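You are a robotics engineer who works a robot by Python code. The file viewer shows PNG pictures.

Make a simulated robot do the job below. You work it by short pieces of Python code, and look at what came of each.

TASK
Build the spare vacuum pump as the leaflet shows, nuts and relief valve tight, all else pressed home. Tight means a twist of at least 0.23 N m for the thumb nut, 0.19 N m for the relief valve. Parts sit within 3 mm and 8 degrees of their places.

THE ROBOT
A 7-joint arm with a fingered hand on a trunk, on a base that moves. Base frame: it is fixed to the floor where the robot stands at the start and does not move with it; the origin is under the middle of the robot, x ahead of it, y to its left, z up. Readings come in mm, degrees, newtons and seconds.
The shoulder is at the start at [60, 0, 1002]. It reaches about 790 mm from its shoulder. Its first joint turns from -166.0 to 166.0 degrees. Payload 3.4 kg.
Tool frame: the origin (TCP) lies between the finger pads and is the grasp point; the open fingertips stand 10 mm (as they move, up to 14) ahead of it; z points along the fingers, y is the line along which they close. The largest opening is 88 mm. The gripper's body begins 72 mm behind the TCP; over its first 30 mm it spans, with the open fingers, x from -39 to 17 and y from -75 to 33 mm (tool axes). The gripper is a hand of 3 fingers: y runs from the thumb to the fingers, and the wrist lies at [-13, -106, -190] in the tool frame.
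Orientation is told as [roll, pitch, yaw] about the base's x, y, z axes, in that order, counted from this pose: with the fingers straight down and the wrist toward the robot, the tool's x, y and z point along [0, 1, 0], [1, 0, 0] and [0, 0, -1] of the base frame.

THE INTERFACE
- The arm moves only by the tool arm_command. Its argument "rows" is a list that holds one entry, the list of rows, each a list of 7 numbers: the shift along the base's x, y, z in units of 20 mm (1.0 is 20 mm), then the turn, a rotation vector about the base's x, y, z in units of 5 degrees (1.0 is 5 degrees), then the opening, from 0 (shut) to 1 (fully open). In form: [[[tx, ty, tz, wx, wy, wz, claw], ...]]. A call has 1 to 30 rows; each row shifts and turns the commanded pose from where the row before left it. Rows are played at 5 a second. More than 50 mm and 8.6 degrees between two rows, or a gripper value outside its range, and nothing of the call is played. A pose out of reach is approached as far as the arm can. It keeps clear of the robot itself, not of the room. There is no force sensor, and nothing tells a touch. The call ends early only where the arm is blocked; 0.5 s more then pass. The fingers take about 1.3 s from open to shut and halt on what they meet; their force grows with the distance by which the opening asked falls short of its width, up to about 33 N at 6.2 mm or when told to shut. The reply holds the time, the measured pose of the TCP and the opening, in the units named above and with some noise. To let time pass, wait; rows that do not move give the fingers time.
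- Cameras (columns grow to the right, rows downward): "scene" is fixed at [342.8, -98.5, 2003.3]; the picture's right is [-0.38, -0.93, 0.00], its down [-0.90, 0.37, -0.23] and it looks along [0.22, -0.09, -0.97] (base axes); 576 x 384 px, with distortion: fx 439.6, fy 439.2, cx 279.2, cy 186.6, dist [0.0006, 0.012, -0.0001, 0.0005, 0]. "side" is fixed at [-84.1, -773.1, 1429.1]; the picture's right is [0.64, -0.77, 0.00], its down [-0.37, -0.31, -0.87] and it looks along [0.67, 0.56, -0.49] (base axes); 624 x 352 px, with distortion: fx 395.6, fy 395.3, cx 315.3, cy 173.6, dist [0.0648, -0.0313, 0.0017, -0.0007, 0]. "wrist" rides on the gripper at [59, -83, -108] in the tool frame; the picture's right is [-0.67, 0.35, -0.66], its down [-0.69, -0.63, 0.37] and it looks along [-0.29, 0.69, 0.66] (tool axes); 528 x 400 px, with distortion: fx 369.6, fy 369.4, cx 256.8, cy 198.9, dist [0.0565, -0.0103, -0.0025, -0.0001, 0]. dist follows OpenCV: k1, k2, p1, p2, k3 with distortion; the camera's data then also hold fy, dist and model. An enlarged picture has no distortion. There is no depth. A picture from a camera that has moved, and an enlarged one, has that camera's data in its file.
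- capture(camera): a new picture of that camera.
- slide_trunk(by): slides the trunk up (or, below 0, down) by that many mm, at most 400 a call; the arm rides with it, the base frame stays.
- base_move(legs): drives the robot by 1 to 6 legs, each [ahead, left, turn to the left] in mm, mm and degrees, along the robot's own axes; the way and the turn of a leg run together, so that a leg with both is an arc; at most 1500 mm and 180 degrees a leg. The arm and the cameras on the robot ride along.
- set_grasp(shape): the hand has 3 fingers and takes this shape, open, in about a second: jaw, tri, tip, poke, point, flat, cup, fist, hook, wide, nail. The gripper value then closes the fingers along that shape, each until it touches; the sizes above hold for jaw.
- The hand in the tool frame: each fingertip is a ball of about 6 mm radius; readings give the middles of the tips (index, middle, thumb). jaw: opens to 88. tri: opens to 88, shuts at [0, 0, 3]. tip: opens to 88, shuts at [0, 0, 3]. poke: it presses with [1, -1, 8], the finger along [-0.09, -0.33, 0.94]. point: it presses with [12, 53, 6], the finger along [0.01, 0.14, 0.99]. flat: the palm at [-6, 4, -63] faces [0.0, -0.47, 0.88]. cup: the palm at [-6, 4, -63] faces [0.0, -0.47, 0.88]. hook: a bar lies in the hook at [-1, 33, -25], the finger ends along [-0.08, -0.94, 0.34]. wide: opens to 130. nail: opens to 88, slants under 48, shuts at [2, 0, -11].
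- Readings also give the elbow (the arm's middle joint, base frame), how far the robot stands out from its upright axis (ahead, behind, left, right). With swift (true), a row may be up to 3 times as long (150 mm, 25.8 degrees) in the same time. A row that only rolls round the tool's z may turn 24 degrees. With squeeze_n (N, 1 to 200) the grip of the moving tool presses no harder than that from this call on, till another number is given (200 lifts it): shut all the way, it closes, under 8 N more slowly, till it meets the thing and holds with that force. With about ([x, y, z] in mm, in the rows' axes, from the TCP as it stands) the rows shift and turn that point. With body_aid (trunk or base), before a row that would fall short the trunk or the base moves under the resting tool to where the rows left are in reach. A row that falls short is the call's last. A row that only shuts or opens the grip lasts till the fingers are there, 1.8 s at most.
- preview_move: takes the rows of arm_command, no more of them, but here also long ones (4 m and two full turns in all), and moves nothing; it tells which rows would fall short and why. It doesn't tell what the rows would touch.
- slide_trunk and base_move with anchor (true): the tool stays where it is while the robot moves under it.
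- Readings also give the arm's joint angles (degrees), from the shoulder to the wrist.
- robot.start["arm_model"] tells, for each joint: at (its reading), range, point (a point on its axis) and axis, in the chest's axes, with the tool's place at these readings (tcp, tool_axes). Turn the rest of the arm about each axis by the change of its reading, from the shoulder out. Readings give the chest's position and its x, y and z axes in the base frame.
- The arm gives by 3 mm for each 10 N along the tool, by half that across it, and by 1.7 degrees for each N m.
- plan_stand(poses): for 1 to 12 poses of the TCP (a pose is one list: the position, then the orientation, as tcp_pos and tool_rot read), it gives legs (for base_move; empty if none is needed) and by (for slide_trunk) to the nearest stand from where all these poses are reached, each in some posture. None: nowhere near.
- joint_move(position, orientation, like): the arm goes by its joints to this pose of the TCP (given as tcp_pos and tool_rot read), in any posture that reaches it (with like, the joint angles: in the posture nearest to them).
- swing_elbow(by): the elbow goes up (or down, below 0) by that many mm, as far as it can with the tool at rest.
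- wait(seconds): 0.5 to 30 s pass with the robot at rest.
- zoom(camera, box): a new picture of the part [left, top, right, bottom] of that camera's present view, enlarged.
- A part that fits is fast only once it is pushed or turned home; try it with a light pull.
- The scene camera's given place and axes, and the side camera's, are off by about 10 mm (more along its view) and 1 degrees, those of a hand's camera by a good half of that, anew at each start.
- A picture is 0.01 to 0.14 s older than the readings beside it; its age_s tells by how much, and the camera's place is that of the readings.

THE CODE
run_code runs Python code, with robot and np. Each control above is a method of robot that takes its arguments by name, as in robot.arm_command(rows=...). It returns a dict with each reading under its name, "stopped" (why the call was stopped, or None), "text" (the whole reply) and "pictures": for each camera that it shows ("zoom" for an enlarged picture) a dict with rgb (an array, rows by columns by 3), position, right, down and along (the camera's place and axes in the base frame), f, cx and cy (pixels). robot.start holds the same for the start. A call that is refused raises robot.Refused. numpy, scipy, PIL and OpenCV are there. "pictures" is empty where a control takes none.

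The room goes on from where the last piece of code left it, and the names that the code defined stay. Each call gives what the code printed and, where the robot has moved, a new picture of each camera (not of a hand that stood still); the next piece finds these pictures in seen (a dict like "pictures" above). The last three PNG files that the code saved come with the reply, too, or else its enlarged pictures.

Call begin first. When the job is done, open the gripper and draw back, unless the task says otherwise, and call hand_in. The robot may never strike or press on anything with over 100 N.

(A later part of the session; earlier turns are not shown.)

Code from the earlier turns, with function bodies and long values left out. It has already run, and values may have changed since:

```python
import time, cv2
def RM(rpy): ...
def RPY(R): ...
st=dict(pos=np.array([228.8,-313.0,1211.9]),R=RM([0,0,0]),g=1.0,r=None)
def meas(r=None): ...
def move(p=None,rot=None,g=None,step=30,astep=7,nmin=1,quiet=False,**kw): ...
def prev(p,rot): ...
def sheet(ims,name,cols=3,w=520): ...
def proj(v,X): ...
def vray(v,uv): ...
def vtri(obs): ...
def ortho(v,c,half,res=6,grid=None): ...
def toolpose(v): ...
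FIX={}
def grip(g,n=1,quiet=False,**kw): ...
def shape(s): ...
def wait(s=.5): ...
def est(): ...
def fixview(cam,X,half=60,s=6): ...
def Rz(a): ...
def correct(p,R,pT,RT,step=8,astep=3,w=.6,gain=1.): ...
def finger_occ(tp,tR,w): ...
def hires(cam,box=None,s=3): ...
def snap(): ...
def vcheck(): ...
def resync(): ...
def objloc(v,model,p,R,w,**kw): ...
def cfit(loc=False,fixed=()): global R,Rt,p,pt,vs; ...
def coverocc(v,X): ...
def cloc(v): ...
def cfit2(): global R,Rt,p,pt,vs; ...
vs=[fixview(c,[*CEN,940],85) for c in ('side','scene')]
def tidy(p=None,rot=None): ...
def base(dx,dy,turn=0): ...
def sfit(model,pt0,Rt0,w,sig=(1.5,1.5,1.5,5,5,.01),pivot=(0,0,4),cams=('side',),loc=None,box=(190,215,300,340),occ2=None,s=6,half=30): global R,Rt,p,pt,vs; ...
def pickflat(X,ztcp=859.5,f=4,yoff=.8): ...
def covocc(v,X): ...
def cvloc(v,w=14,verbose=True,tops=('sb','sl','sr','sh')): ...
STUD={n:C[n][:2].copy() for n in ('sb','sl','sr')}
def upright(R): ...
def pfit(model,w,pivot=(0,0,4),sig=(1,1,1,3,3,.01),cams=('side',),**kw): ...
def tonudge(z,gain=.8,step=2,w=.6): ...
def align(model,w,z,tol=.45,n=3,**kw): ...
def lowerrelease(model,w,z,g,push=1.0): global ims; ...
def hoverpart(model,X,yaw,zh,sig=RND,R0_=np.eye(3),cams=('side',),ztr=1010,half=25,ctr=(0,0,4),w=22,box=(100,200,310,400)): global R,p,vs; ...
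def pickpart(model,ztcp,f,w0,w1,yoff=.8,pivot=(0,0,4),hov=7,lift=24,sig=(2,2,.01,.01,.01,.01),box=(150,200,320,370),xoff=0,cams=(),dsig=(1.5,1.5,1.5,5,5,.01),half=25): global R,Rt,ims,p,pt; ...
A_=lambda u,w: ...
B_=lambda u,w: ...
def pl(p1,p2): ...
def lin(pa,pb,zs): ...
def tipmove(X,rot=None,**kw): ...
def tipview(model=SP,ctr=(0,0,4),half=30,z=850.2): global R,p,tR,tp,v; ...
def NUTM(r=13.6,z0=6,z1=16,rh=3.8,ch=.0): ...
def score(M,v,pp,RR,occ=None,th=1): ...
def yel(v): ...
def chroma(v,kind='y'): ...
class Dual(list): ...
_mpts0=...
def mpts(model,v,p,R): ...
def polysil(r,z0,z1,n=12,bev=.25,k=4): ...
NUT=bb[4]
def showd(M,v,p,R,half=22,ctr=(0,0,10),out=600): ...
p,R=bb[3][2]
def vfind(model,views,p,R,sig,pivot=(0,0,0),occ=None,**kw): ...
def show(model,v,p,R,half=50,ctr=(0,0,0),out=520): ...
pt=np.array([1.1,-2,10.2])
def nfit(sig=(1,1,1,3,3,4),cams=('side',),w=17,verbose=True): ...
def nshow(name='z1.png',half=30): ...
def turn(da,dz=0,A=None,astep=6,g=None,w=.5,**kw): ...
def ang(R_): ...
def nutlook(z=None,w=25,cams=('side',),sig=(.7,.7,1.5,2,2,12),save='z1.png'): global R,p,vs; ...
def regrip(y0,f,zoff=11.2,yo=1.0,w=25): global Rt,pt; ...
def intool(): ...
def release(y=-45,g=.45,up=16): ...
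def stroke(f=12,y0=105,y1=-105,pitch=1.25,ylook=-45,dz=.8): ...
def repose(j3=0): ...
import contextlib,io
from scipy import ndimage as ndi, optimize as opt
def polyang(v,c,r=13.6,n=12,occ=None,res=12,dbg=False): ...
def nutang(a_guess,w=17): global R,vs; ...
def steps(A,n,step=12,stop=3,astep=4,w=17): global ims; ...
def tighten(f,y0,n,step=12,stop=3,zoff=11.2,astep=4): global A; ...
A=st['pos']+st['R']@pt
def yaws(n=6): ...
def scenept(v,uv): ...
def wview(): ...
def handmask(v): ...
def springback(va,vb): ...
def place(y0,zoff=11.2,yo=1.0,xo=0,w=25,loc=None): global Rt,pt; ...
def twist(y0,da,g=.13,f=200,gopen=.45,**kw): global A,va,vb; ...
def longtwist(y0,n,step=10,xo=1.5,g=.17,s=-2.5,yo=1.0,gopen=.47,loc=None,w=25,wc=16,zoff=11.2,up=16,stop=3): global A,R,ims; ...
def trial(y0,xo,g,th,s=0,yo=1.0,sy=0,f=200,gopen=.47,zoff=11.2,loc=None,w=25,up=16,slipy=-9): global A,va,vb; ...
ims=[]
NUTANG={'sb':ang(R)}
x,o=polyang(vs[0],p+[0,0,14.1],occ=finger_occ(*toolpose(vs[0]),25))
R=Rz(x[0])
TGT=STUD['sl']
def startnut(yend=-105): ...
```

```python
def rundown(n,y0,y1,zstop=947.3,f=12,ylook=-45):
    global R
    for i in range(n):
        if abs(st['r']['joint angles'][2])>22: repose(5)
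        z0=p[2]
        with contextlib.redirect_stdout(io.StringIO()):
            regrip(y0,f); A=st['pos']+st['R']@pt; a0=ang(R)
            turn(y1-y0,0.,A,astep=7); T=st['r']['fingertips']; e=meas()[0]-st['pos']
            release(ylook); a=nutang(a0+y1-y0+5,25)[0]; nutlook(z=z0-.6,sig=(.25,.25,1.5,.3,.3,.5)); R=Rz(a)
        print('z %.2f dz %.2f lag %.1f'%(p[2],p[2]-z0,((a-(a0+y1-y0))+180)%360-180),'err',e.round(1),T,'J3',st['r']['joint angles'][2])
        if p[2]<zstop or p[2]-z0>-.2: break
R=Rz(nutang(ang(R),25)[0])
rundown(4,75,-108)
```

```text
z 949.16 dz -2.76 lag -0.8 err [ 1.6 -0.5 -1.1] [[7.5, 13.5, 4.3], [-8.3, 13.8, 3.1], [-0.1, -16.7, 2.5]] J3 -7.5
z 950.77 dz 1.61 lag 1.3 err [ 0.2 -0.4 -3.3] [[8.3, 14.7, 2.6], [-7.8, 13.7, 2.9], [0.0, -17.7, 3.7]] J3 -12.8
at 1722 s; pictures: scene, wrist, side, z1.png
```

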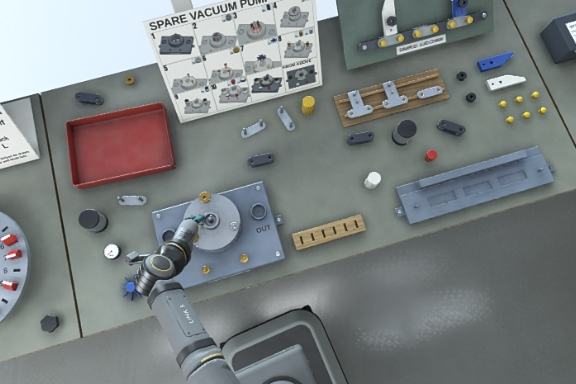

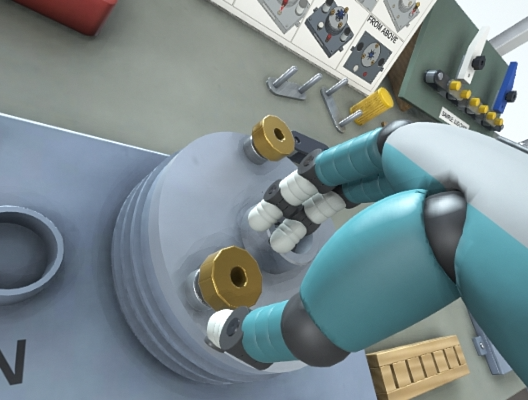

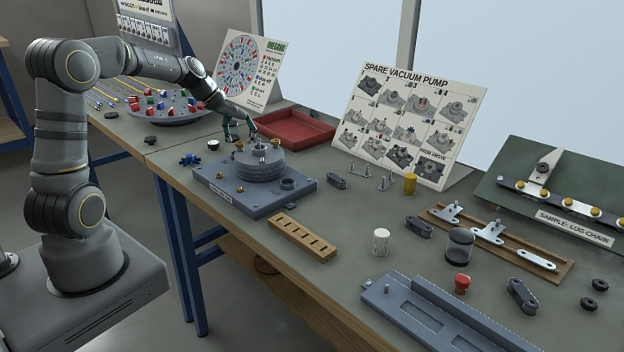

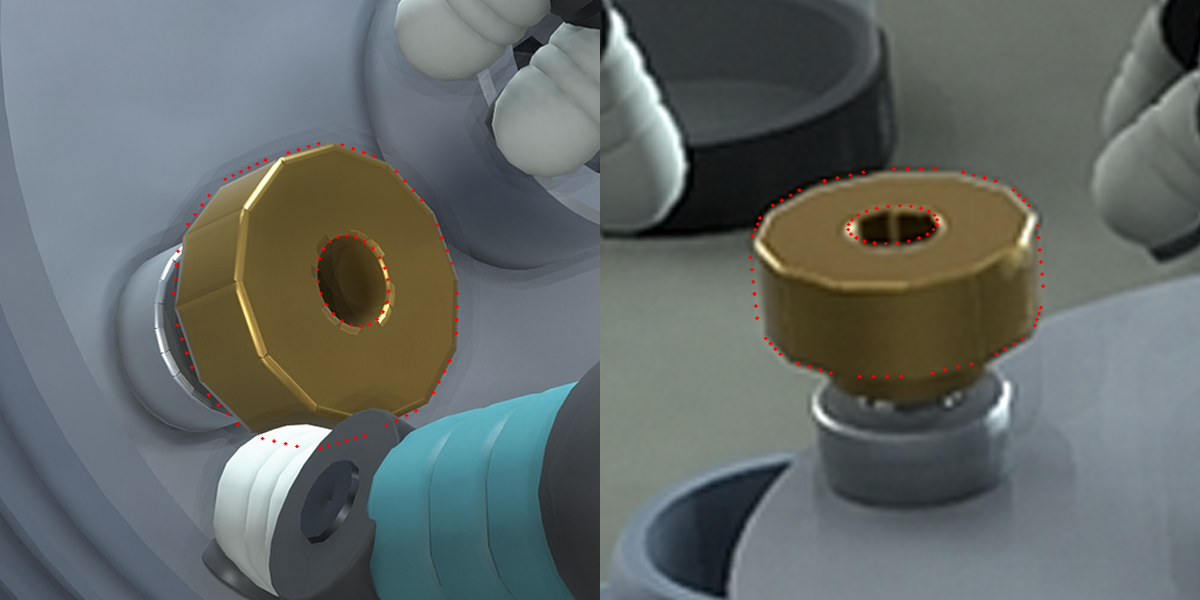

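```python
def partz(zg,model=None,zc=9,span=2.0,half=30):
    global vs
    model=model or NUT; d=fixview('side',[*TGT,zg+zc],half); dc=chroma(d,getattr(model,'kind','y')); sc=0; zs=zg+np.arange(-span,span+.01,.05)
    for k,wt in ((d,1.),(dc,1.)):
        g=np.log(k['rgb'].astype(np.float32).mean(2)+15); gm=np.sqrt(np.abs(ndi.gaussian_filter(g,1.0,order=(1,0))))
        X,_=_mpts0(list(model.sil)+list(model),k,np.r_[TGT,zg],R); X=X@R.T
        s_=np.array([ndi.map_coordinates(gm,proj(k,X+np.r_[TGT,z])[:,::-1].T,order=1).mean() for z in zs]); sc=sc+s_/s_.mean()
    vs=[d]; return zs[np.argmax(sc)]
def rundown(n,y0,y1,zstop=947.3,f=12,ylook=-45):
    global R,p
    for i in range(n):
        if abs(st['r']['joint angles'][2])>22: repose(5)
        z0=p[2]
        with contextlib.redirect_stdout(io.StringIO()):
            regrip(y0,f); A=st['pos']+st['R']@pt; a0=ang(R)
            turn(y1-y0,0.5,A,astep=7); T=st['r']['fingertips']; e=meas()[0]-st['pos']
            release(ylook); p=np.r_[TGT,z0-.6]; a=nutang(a0+y1-y0+3,25)[0]; p[2]=partz(z0-.5,span=1.2)
        print('z %.2f dz %.2f lag %.1f'%(p[2],p[2]-z0,((a-(a0+y1-y0))+180)%360-180),'err',e.round(1),T,'J3',st['r']['joint angles'][2])
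        if p[2]<zstop or p[2]-z0>-.2: break
    nshow()
p=np.r_[TGT,partz(950.5)]; print(p)
rundown(5,75,-108)
```

```text
[551.15  38.4  950.5 ]
z 949.85 dz -0.65 lag 1.4 err [ 0.5  0.8 -1. ] [[8.0, 15.4, 3.5], [-8.0, 14.7, 4.7], [0.9, -17.0, 2.0]] J3 -19.5
z 949.30 dz -0.55 lag 5.3 err [ 0.8 -0.6 -2.9] [[7.2, 14.2, 2.6], [-7.5, 14.8, 3.7], [0.3, -16.9, 3.8]] J3 -26.5
 t 1772.8 pos [549.8  37.6 986.8] rot [-0.1, 0.1, -44.9] err [-1.35 -0.8  -0.37] [-0.    0.14  0.1 ] w 38.3 J [-15, 10, 1, 100, -39, 57, 80] stop None
z 948.55 dz -0.75 lag 3.0 err [-0.1  1.3 -1.7] [[8.1, 14.6, 3.4], [-7.0, 14.1, 2.1], [0.5, -16.9, 3.0]] J3 -5.4
z 947.85 dz -0.70 lag 2.4 err [ 0.6  1.3 -1.8] [[7.9, 13.6, 2.2], [-7.8, 15.2, 2.8], [0.3, -17.3, 2.2]] J3 -11.7
z 947.30 dz -0.55 lag 0.0 err [ 0.2 -1.1 -2.8] [[7.5, 14.8, 2.9], [-7.8, 15.4, 3.3], [0.7, -17.5, 2.1]] J3 -20.1
at 1841 s; pictures: scene, wrist, side, z1.png
```

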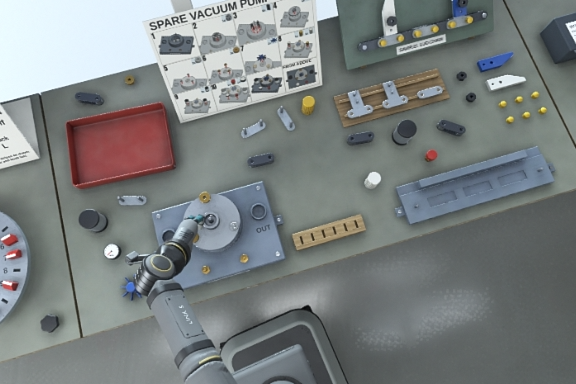

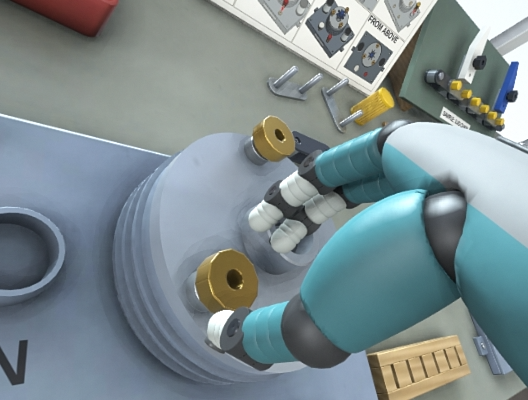

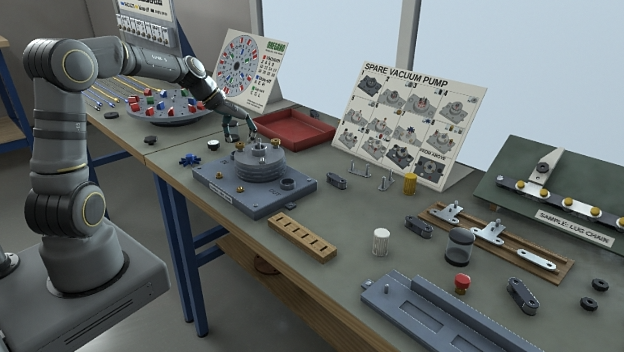

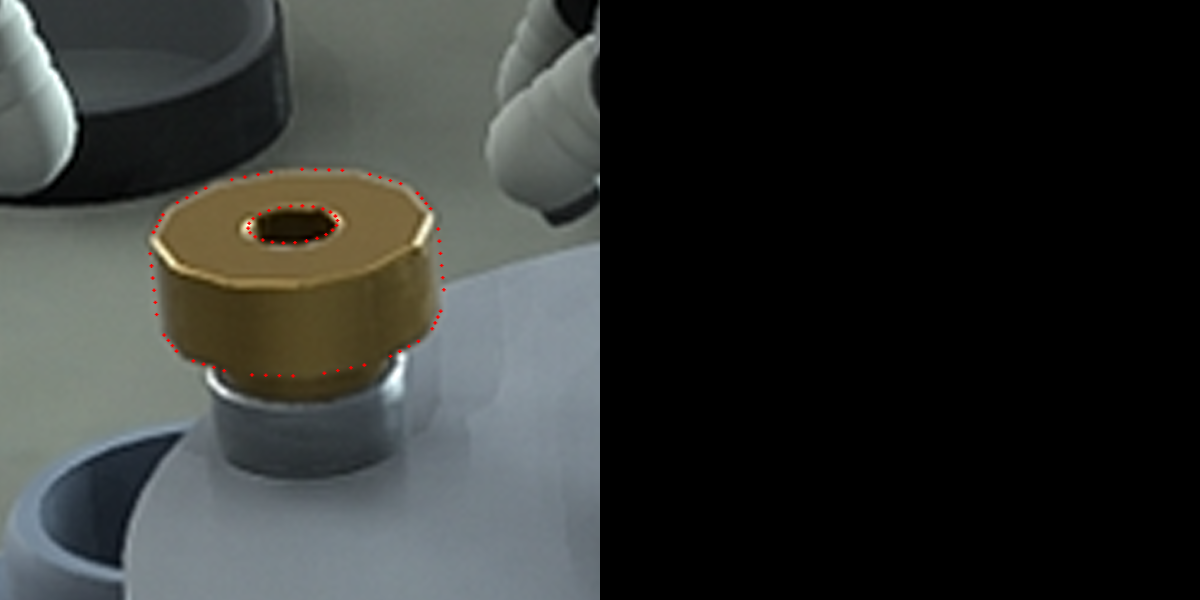

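```python
def longtwist(y0,n,step=10,xo=1.2,g=.17,s=-2.3,yo=1.0,gopen=.47,loc=None,w=25,wc=16,zoff=11.2,up=16,stop=2,slipy=-9,iy=7):
    global A,ims,R
    if abs(st['r']['joint angles'][2])>25: repose(5)
    with contextlib.redirect_stdout(io.StringIO()):
        place(y0,xo=xo,yo=yo,zoff=zoff,loc=loc,w=w); a0,h0,x,o0,tp=nutang(ang(R),w); A=st['pos']+st['R']@pt
        e0=tp-st['pos']; grip(g,squeeze_n=200); move(st['pos']+st['R']@[s,0,0],step=1.3,quiet=True); wait(.5)
    a=a0; ims=[o0]; still=0; ye=[]; L=[]
    for i in range(n+1):
        if i:
            with contextlib.redirect_stdout(io.StringIO()): turn(-step,0,A,astep=3)
        T=np.array(st['r']['fingertips']); slip=T[2,1]>slipy or T[2,0]>5.5
        if slip: break
        a1,h,x,o,tp=nutang(a-(step/2 if i else 2),wc); ye.append(h-RPY(st['R'])[2]); dfl=st['R'].T@(tp-st['pos']-e0)
        L.append('%.0f/%.0f(%.2f,%.1f)'%(h-h0,a1-a0,ye[-1],dfl[0])); ims.append(o)
        still=still+1 if (i and a-a1<step*.15) else 0; a=a1
        if still>=stop or T[2,0]<-5.5 or T[0,1]<iy or dfl[0]>4.5: break
    print(' '.join(L),T[:,:2].tolist())
    if slip:
        print('SLIP'); move(st['pos']+st['R']@[11,9,0],step=3,quiet=True); move(st['pos']+[0,0,up+6],step=5,quiet=True); grip(gopen,quiet=True); move([*TGT,st['pos'][2]],quiet=True); wait(.5); a-=8
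    else:
        va=wview(); grip(gopen,quiet=True); wait(.5); vb=wview(); springback(va,vb); move(st['pos']+[0,0,up],step=6,quiet=True); wait(.5)
    a1,h,x,o,tp=nutang(a,w); ims.append(o); print('total %.1f now %.1f mean yawerr %.2f'%(a1-a0,a1,np.mean(ye[1:] or [0])))
    sheet(ims[:18],'z2.png',6,300); return a1-a0
tot=longtwist(70,14,12); print(partz(946.9,span=1.2))
```

```text
0/-3(0.14,0.9) -12/-12(-0.15,1.6) -24/-24(-0.21,1.6) -36/-36(0.01,1.1) -48/-48(-0.04,0.9) -60/-60(-0.10,1.5) -72/-71(0.02,0.7) -84/-84(0.09,1.3) -96/-93(-0.13,0.8) -108/-104(0.04,0.2) -120/-115(0.29,0.2) -132/-125(0.19,0.7) -144/-124(0.22,-1.0) -155/-133(0.58,-1.3) -167/-144(0.54,-0.9) [[7.8, 15.6], [-7.0, 13.2], [-0.7, -16.4]]
   spring-back shift [ 1.44  0.23 -0.41] turn [-0.03 -0.01 -0.47] n 278 med 0.67 => twist 0.28 Nm
total -142.7 now -90.8 mean yawerr 0.10
947.0
at 1882 s; pictures: scene, wrist, side, z2.png
```

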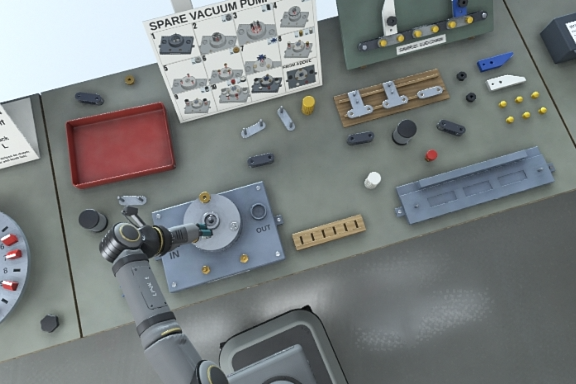

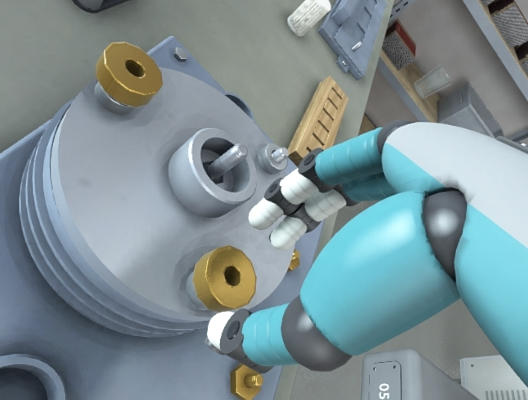

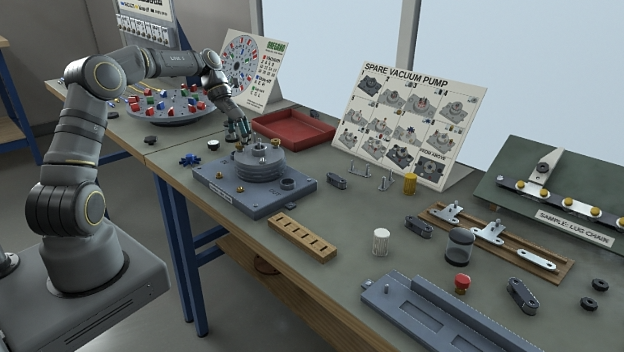

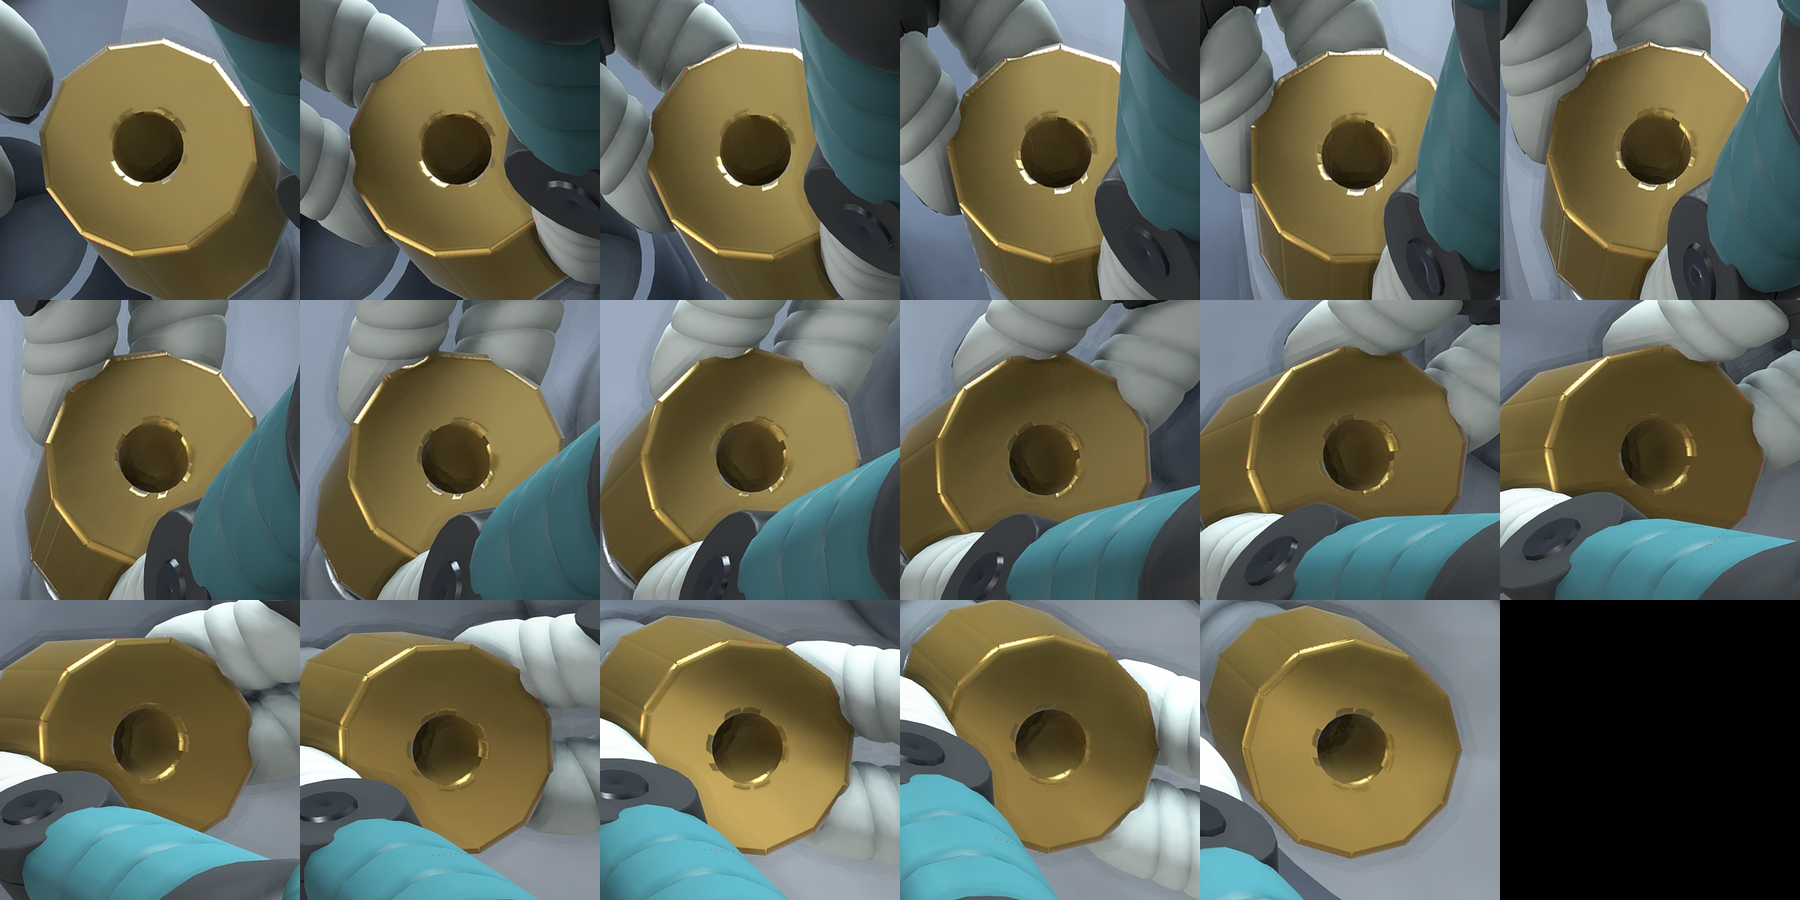

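```python
p[2]=946.8
for k in range(3):
    d_=longtwist(45,9,10); tot+=d_; print('TOT',tot)
    if d_>-4: break
```

```text
t 1887.1 pos [549.5  40.3 983.4] rot [0.2, -0.3, -97.7] err [ 0.4   0.89 -1.18] [-0.32 -0.16  0.3 ] w 40.4 J [-16, 32, 2, 70, -34, 96, 119] stop None
-0/1(0.05,2.0) -10/0(0.17,2.5) -19/-1(0.62,3.3) [[7.5, 14.1], [-7.1, 15.9], [-2.7, -14.8]]
   spring-back shift [ 1.71 -0.82 -0.11] turn [-0.02 -0.06 -0.45] n 91 med 0.14 => twist 0.26 Nm
total -0.1 now -91.0 mean yawerr 0.39
TOT -142.81067117548398
at 1909 s; pictures: scene, wrist, side, z2.png
```

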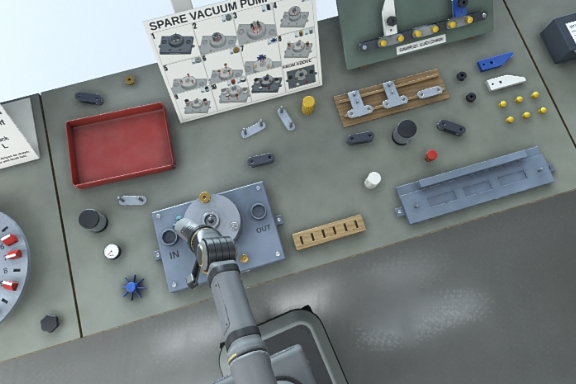

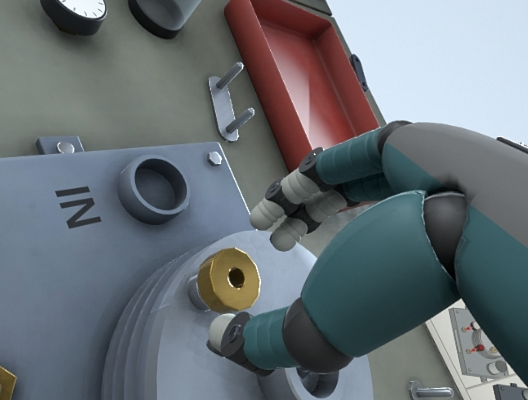

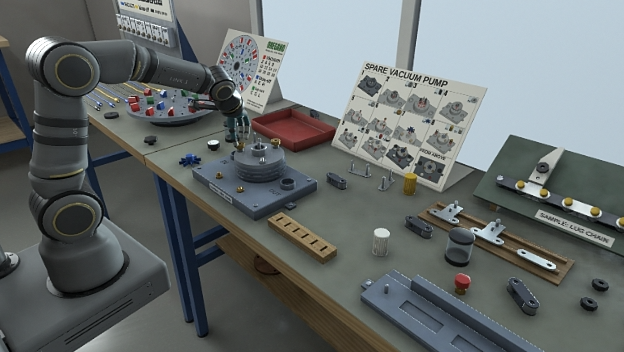

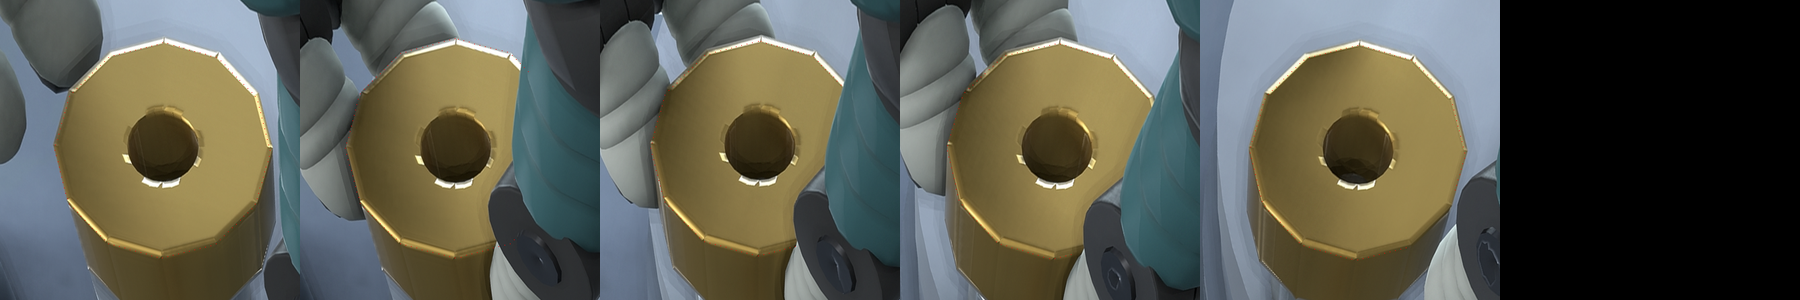

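```python
ims=[]
for y0 in (-12,-19,-5,-12,-22,-16):
    t_,d_,im=trial(y0,1.6,.14,10,-3); ims.append(im); tot+=d_
print(tot); sheet(ims,'z2.png',6,300)
```

```text
y-12 xo1.6 g0.14 th10 s-3.0 | c0 [-1.5 -1.6] phase 11 F [-8.  8.] TAU 0.22 nut -90.9 (0.2)  [[8.3, 13.5], [-7.1, 14.0], [-0.3, -16.5]]
y-19 xo1.6 g0.14 th10 s-3.0 | c0 [-1.7 -0.5] phase 18 F [-36.   5.] TAU 0.30 nut -91.1 (0.0)  [[7.1, 12.5], [-8.4, 15.8], [-0.7, -16.5]]
y-5 xo1.6 g0.14 th10 s-3.0 | c0 [-2.  -0.8] phase 3 F [-20.  14.] TAU 0.24 nut -91.9 (0.1)  [[8.3, 14.0], [-6.4, 16.1], [-1.5, -15.5]]
y-12 xo1.6 g0.14 th10 s-3.0 | c0 [-1.8 -0.9] phase 11 F [-33.   6.] TAU 0.29 nut -91.9 (-0.7)  [[7.4, 13.2], [-7.6, 15.4], [2.1, -15.6]]
y-22 xo1.6 g0.14 th10 s-3.0 | c0 [-1.6 -0.8] phase 20 F [-28.   7.] TAU 0.22 nut -91.7 (0.2)  [[8.8, 12.5], [-6.3, 16.1], [-0.4, -15.5]]
y-16 xo1.6 g0.14 th10 s-3.0 | c0 [-2.2 -0.8] phase 14 F [-52.  17.] TAU 0.43 nut -91.9 (0.0)  [[7.1, 10.1], [-9.8, 15.9], [-0.2, -14.6]]
-142.98702585769414
at 1986 s; pictures: scene, wrist, side, z2.png
```

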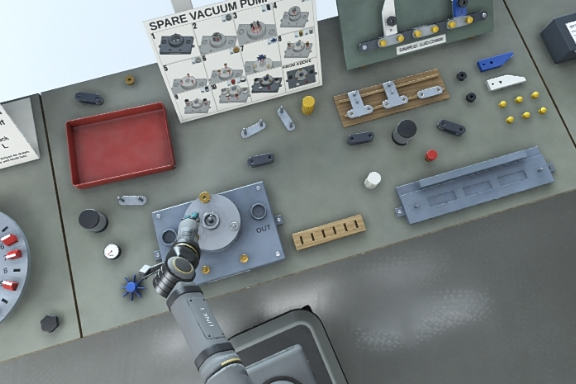

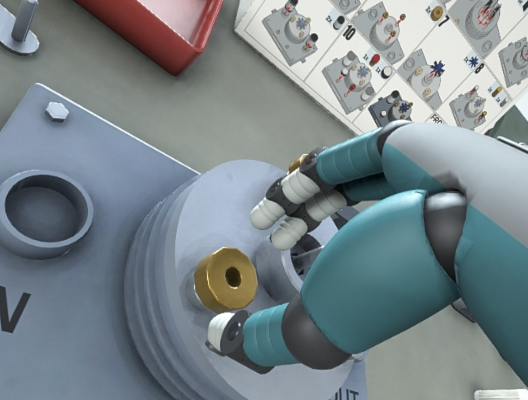

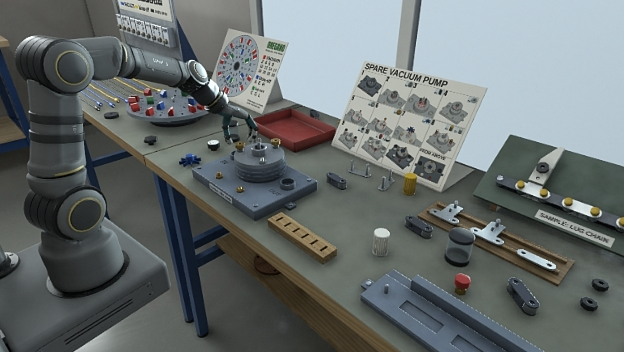

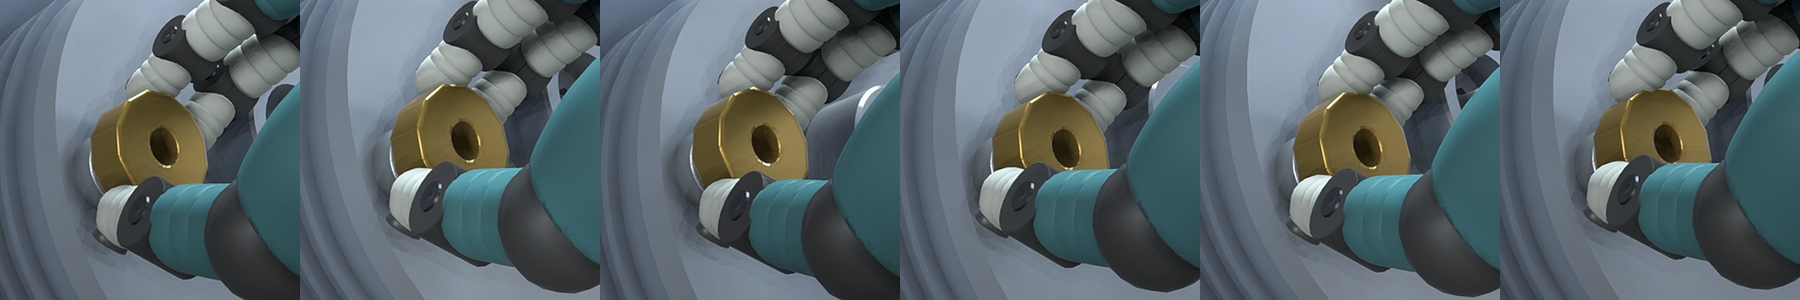

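```python
NUTANG['sl']=ang(R)
tidy([560,120,1180])
d=hires('side',[60,170,330,352],4); 
im=d['rgb'].copy()
for y in (-200,0,200):
    for z in (850,830,810,790,770,750):
        u=proj(d,np.array([400+.105*y,y,z],float)); cv2.circle(im,(int(u[0]),int(u[1])),2,(255,0,0),-1)
sheet([im],'z1.png',1,1400)
s_=hires('scene',[200,270,400,384],5); sheet([ortho(s_,[200,0,830],260,1.6,grid=50)],'z2.png',1,830)
```

```text
t 1989.0 pos [ 558.6  119.9 1178.2] rot [0.0, -0.3, 0.0] err [ 0.79 -0.4   0.08] [-0.06 -0.06  0.12] w 42.0 J [-13, 10, 5, 64, -12, 70, 19] stop None
at 1989 s; pictures: scene, wrist, side, z1.png, z2.png
```

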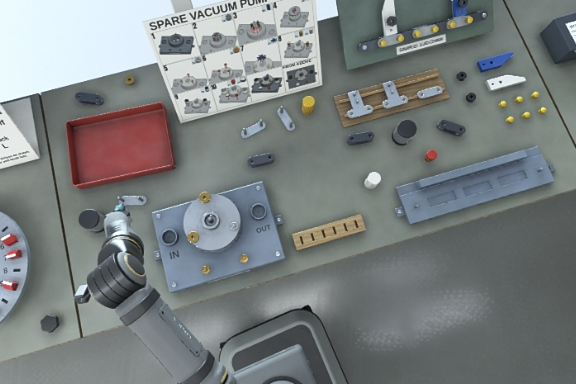

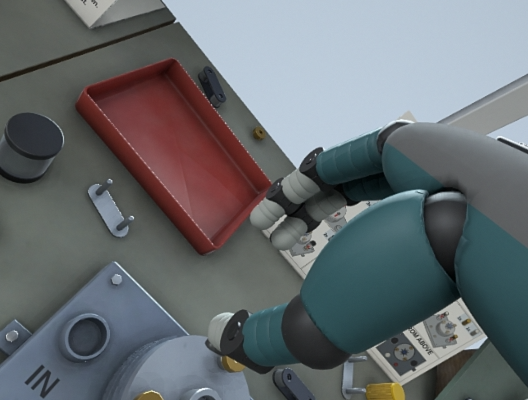

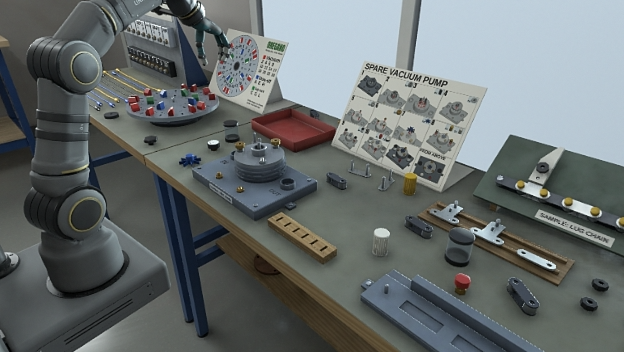

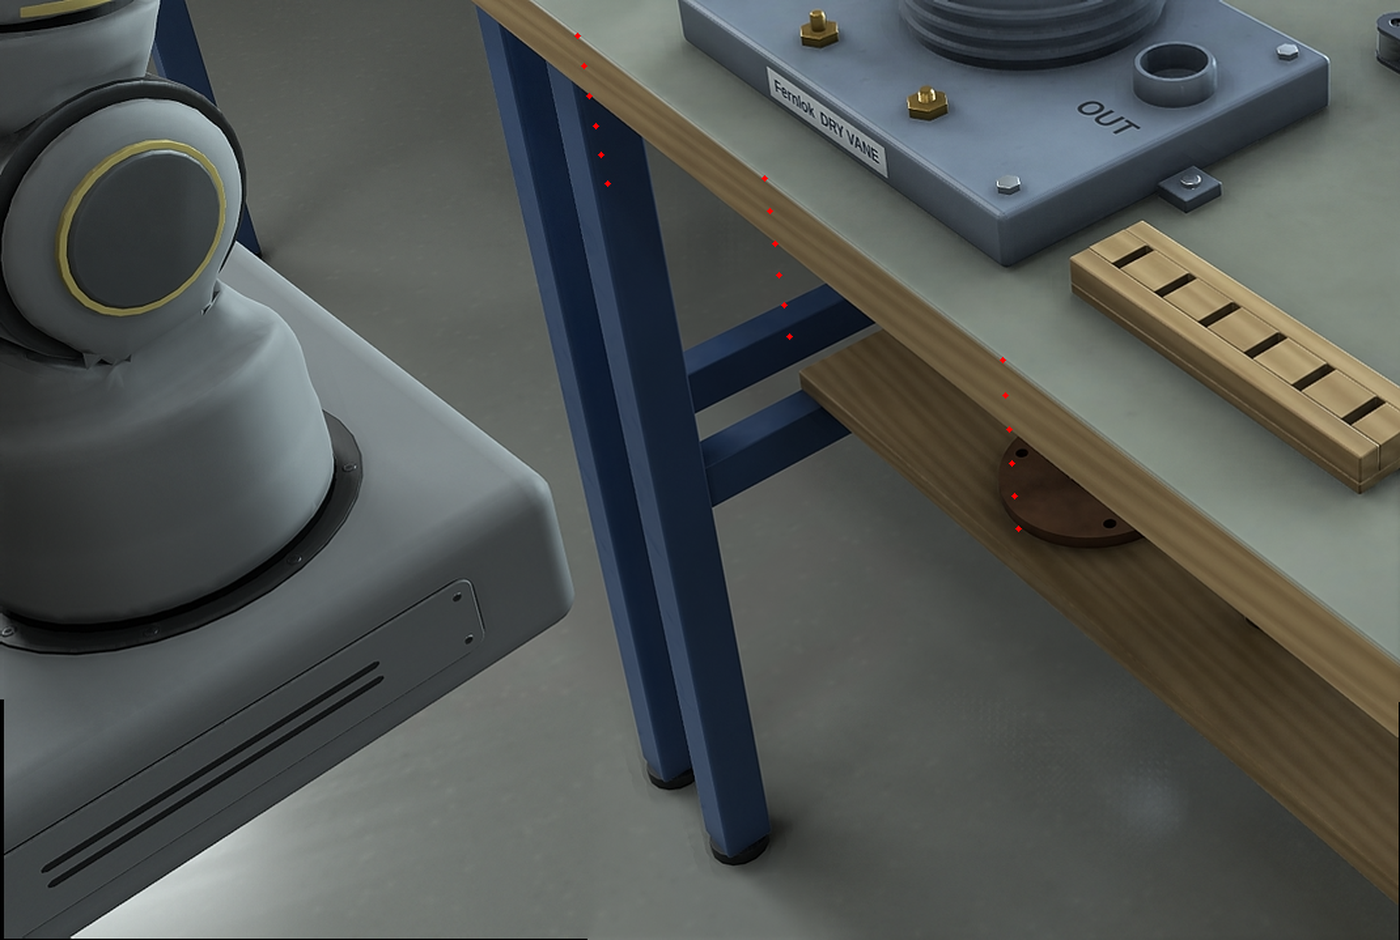

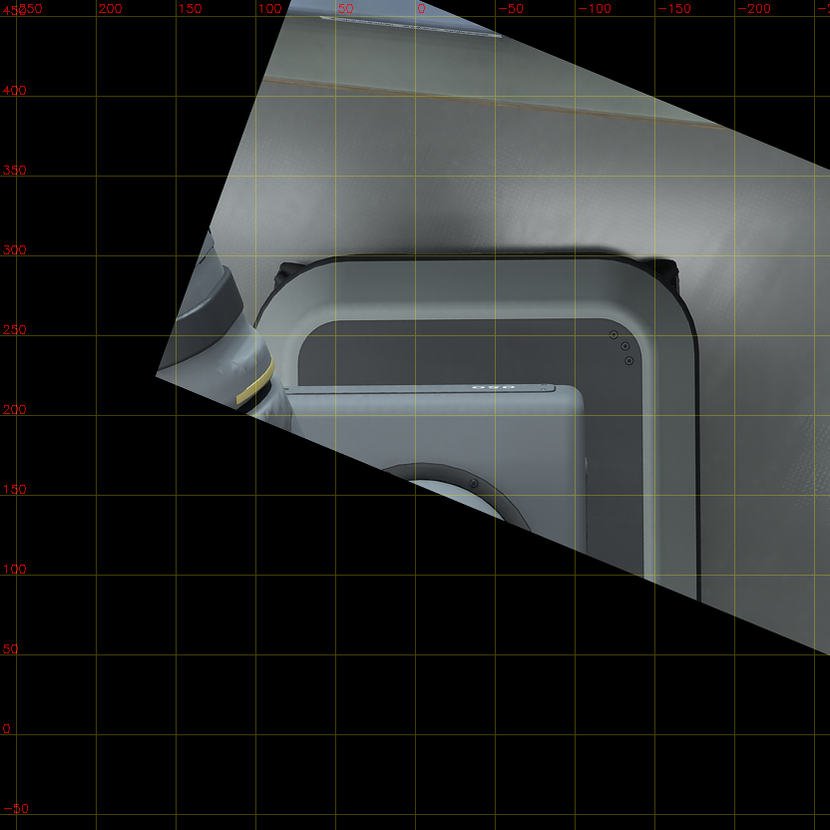

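```python
move([520,-200,1150],[0,0,-50],step=25); wait()
out=[]
for sh in ('poke','cup','tri'):
    shape(sh); 
    if sh=='tri': grip(.42)
    wait(); tp,tR=est(); v=fixview('side',tp+tR@[0,10,-50],95); im=v['rgb'].copy()
    for yy in range(-100,101,20):
        for zz in range(-120,21,20):
            u=proj(v,tp+tR@[0,yy,zz]); cv2.circle(im,(int(u[0]),int(u[1])),2,(255,0,0) if (yy or zz) else (0,255,0),-1)
    out.append(im); print(sh,st['r']['fingertips'])
print(tR.T@(tp-FIX['side'][0])/np.linalg.norm(tp-FIX['side'][0]))
sheet(out,'z1.png',3,620)
```

```text
t 1992.5 pos [ 521.8 -198.8 1149.4] rot [0.0, 0.1, -49.8] err [ 1.8  1.2 -0.6] [0.08 0.06 0.2 ] w 42.0 J [7, 7, -14, 74, -17, 67, 31] stop None
poke 0.0 [[0.4, 5.0, 4.0], [-7.2, -3.1, -34.3], [11.3, 1.6, -31.7]]
poke [[2.2, 1.1, 1.7], [-6.8, -2.6, -39.0], [5.9, -2.3, -33.7]]
cup 51.2 [[14.3, 79.5, -19.5], [-7.8, 86.7, -14.1], [44.8, 32.8, -27.1]]
cup [[15.6, 80.4, -21.5], [-8.2, 93.0, -19.4], [45.2, 34.1, -28.4]]
tri 85.3 [[7.5, 50.5, 1.9], [-6.8, 51.9, 3.1], [6.7, -45.5, 2.2]]
grip 0.42 w 37.6 [[7.0, 24.1, 3.1], [-8.1, 25.2, 3.3], [-1.4, -25.0, 2.5]]
tri [[7.0, 24.1, 3.1], [-6.3, 24.8, 2.8], [-1.4, -25.0, 2.5]]
[ 0.95 -0.05  0.32]
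at 2000 s; pictures: scene, wrist, side, z1.png
```

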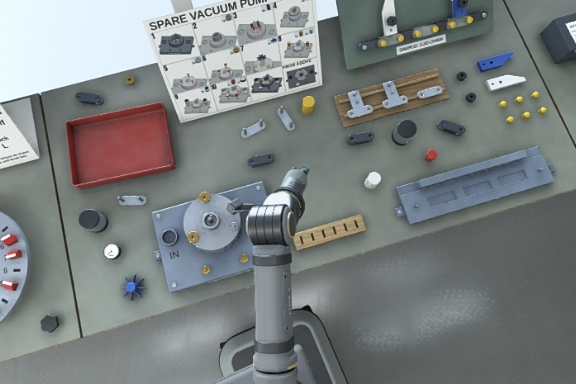

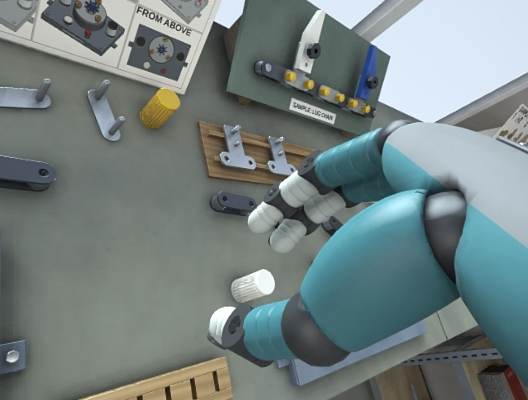

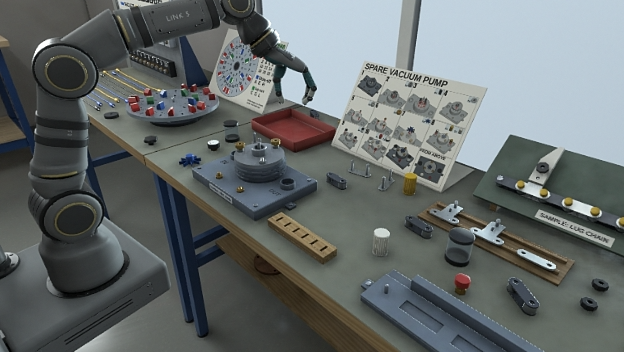

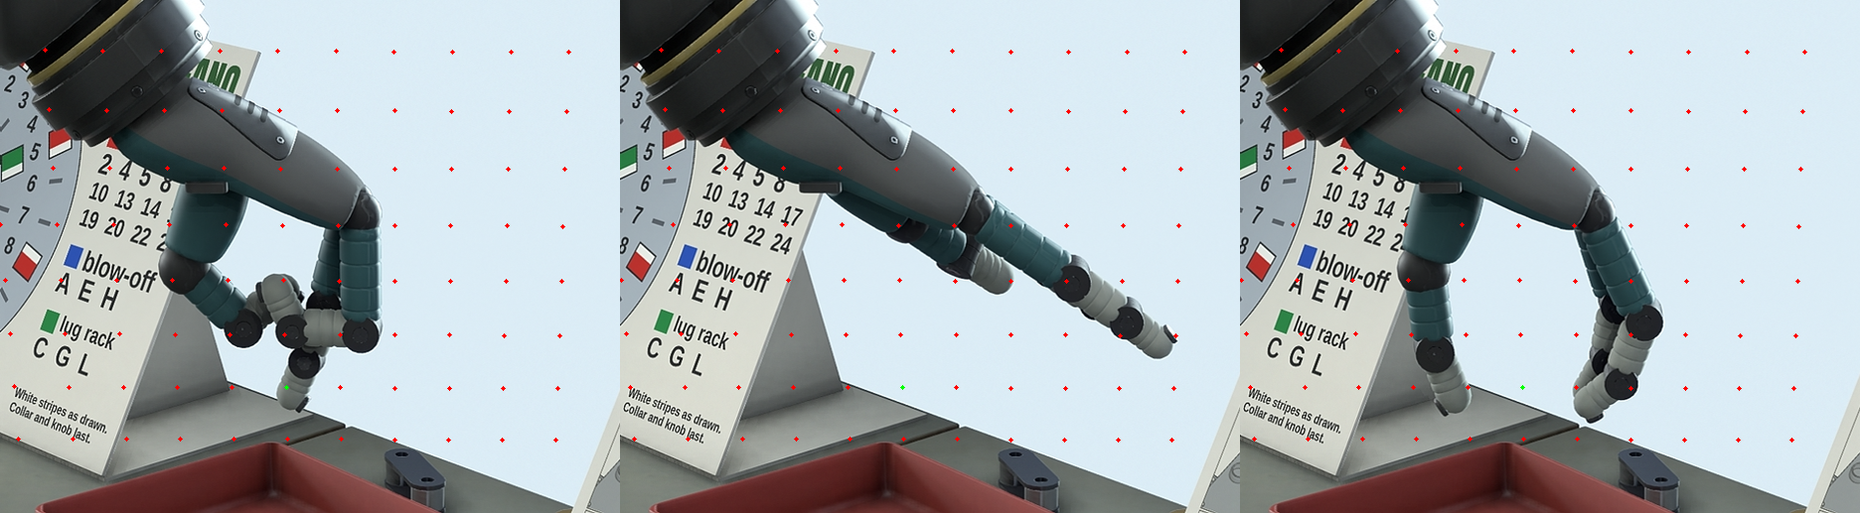

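```python
shape('poke')
tidy([560,20,1200])
r=robot.slide_trunk(by=-65); st['r']=r; wait(); resync(); print(st['r']['chest position'],st['pos'])
ch=st['r']['chest position']; base(195-ch[0],22-ch[1]-2,-.7)
s_=hires('scene',[170,240,400,384],4); d=hires('side',[60,120,330,352],3)
sheet([ortho(s_,[380,20,850],180,2.2,grid=50),d],'z1.png',2,790)
```

```text
poke 0.0 [[1.9, 4.2, 3.6], [-7.8, -3.7, -35.0], [8.7, 1.8, -32.9]]
 t 2004.9 pos [ 563.4   20.2 1198.3] rot [0.2, 0.0, 0.4] err [ 0.32 -0.4  -0.58] [-0.07 -0.07  0.16] w 0.0 J [-2, 10, -1, 60, 0, 73, 1] stop None
[37.9, -6.5, 937.9] [ 563.71   20.21 1133.62]
chest [195.9, 21.3, 937.3] [197.9, 24.1, 0.0] tcp [ 721.83   42.61 1132.59]
at 2009 s; pictures: scene, wrist, side, z1.png
```

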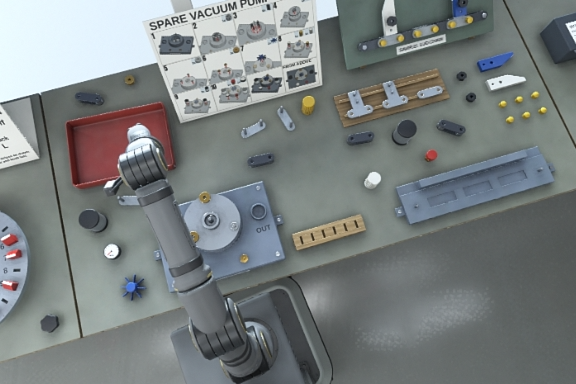

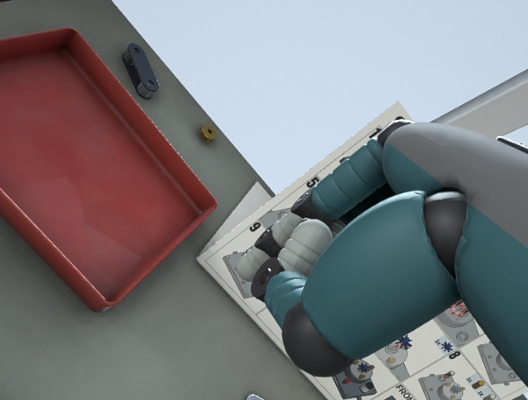

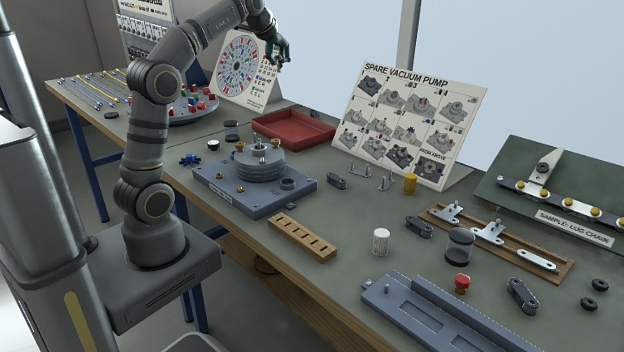

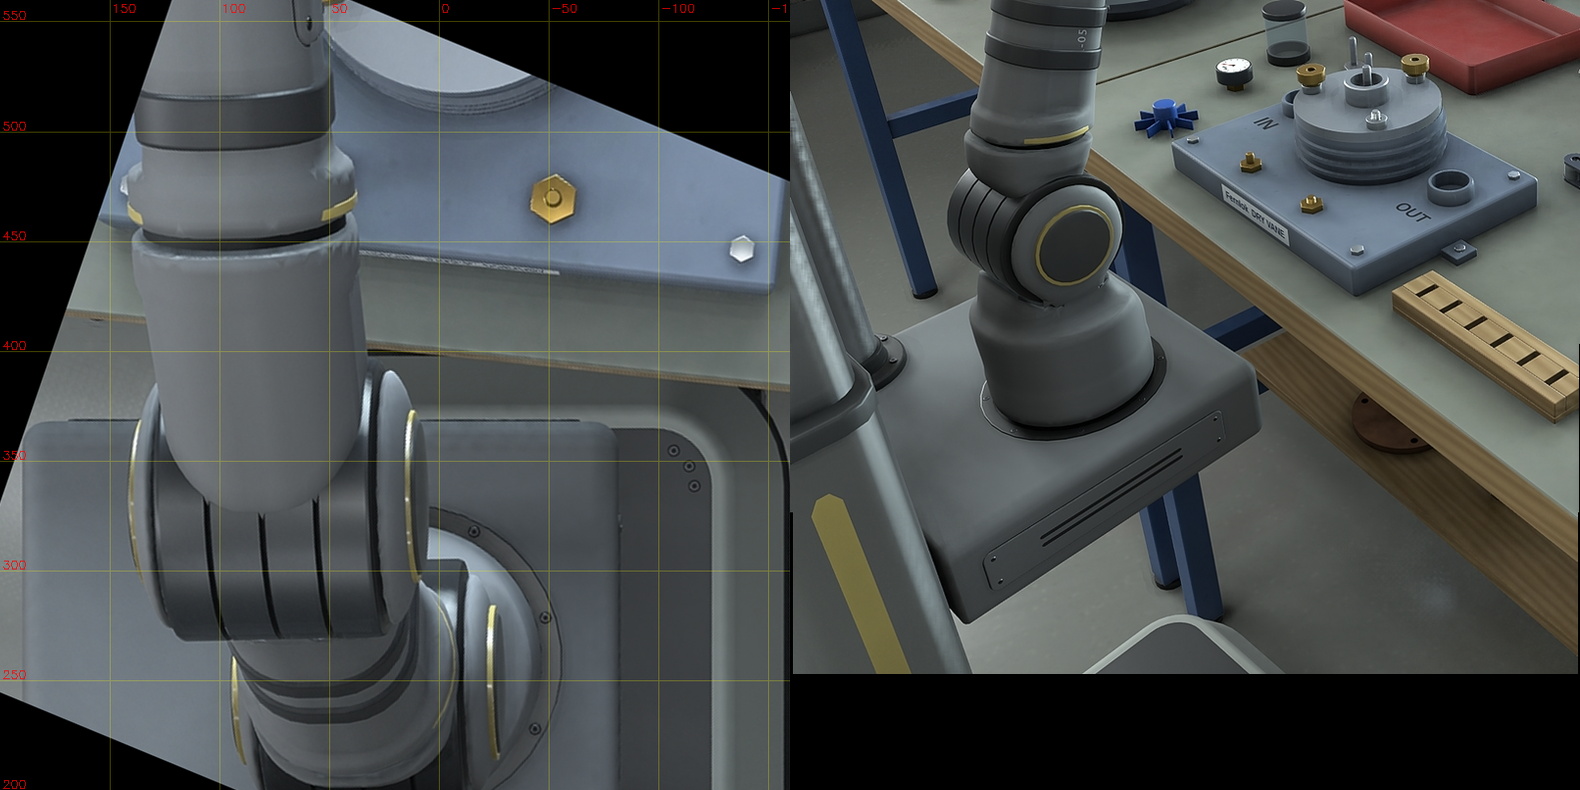

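```python
sc=d['rgb'].shape[1]/790
o_,d_=vray(d,((1252-790)*sc,366*sc))
u=proj(s_,np.array([366,-79,850.])); Xc,e=vtri([(s_,u),(d,((1252-790)*sc,366*sc))]); print('platform corner',Xc,e)
if Xc[2]<795:
    base(66,0)
    s_=hires('scene',[170,240,400,384],4); d=hires('side',[60,120,330,352],3)
    sheet([ortho(s_,[380,20,850],180,2.2,grid=50),d],'z1.png',2,790)
    TIP=np.array([2.1,1.0,2.0])
    for rot in ([0,-22,3],[0,-25,3],[0,-28,3],[0,-31,3]):
        print(rot,prev(np.array([1070,66.5,868])-RM(rot)@TIP,rot)[:200])
```

```text
platform corner [366.51 -77.11 775.72] [1.77, 1.77]
time: 2012.6
tcp_pos: [779.4, 42.4, 1133.1]
tool_rot: [0.2, 0.0, -0.1]
grip_width: 0.0
shape: poke
fingertips: [[2.4, 1.6, 1.9], [-7.9, -3.1, -39.3], [5.2, -2.8, -34.8]]
joint angles: [-1.2, 9.9, 0.2, 60.9, -0.8, 72.3, 1.6]
elbow: [390.9, 22.6, 1192.1]
trunk travel left (down, up): [-411.0, 179.0]
robot x, y, heading: [250.7, 19.8, 0.1]
stands out: [561.0, 278.0, 277.0, 275.0]
chest position: [252.8, 20.7, 937.6]
chest axes: [[1.0, -0.0002, 0.0003], [0.0002, 1.0, -0.0005], [-0.0003, 0.0005, 1.0]]
stopped in leg 1: the robot was blocked (the scanner: something stands in the base's way); the commanded pose is now the measured one
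chest [252.9, 20.7, 937.6] [250.7, 19.8, 0.1] tcp [ 779.28   42.52 1133.17]
[0, -22, 3] would fall short: row 7 (row 7: the arm is stretched; short by 32.0 mm and 2.0 degrees; no clear posture reaches the last pose from here; it does with the base 100.0 mm ahead and 0.0 to the left; with
[0, -25, 3] would fall short: row 7 (row 7: the arm is stretched; short by 16.0 mm and 1.0 degrees; no clear posture reaches the last pose from here; it does with the base 100.0 mm ahead and 0.0 to the left; with
[0, -28, 3] every row is in reach
fingertips at the last pose, as now bent (base frame): [[1070.0, 67.0, 868.0], [1048.0, 55.0, 903.0], [1049.0, 68.0, 899.0]]
[0, -31, 3] every row is in reach
fingertips at the last pose, as now bent (base frame): [[1070.0, 67.0, 868.0], [1046.0, 55.0, 901.0], [1047.0, 68.0, 898.0]]
at 2013 s; pictures: scene, wrist, side, z1.png
```

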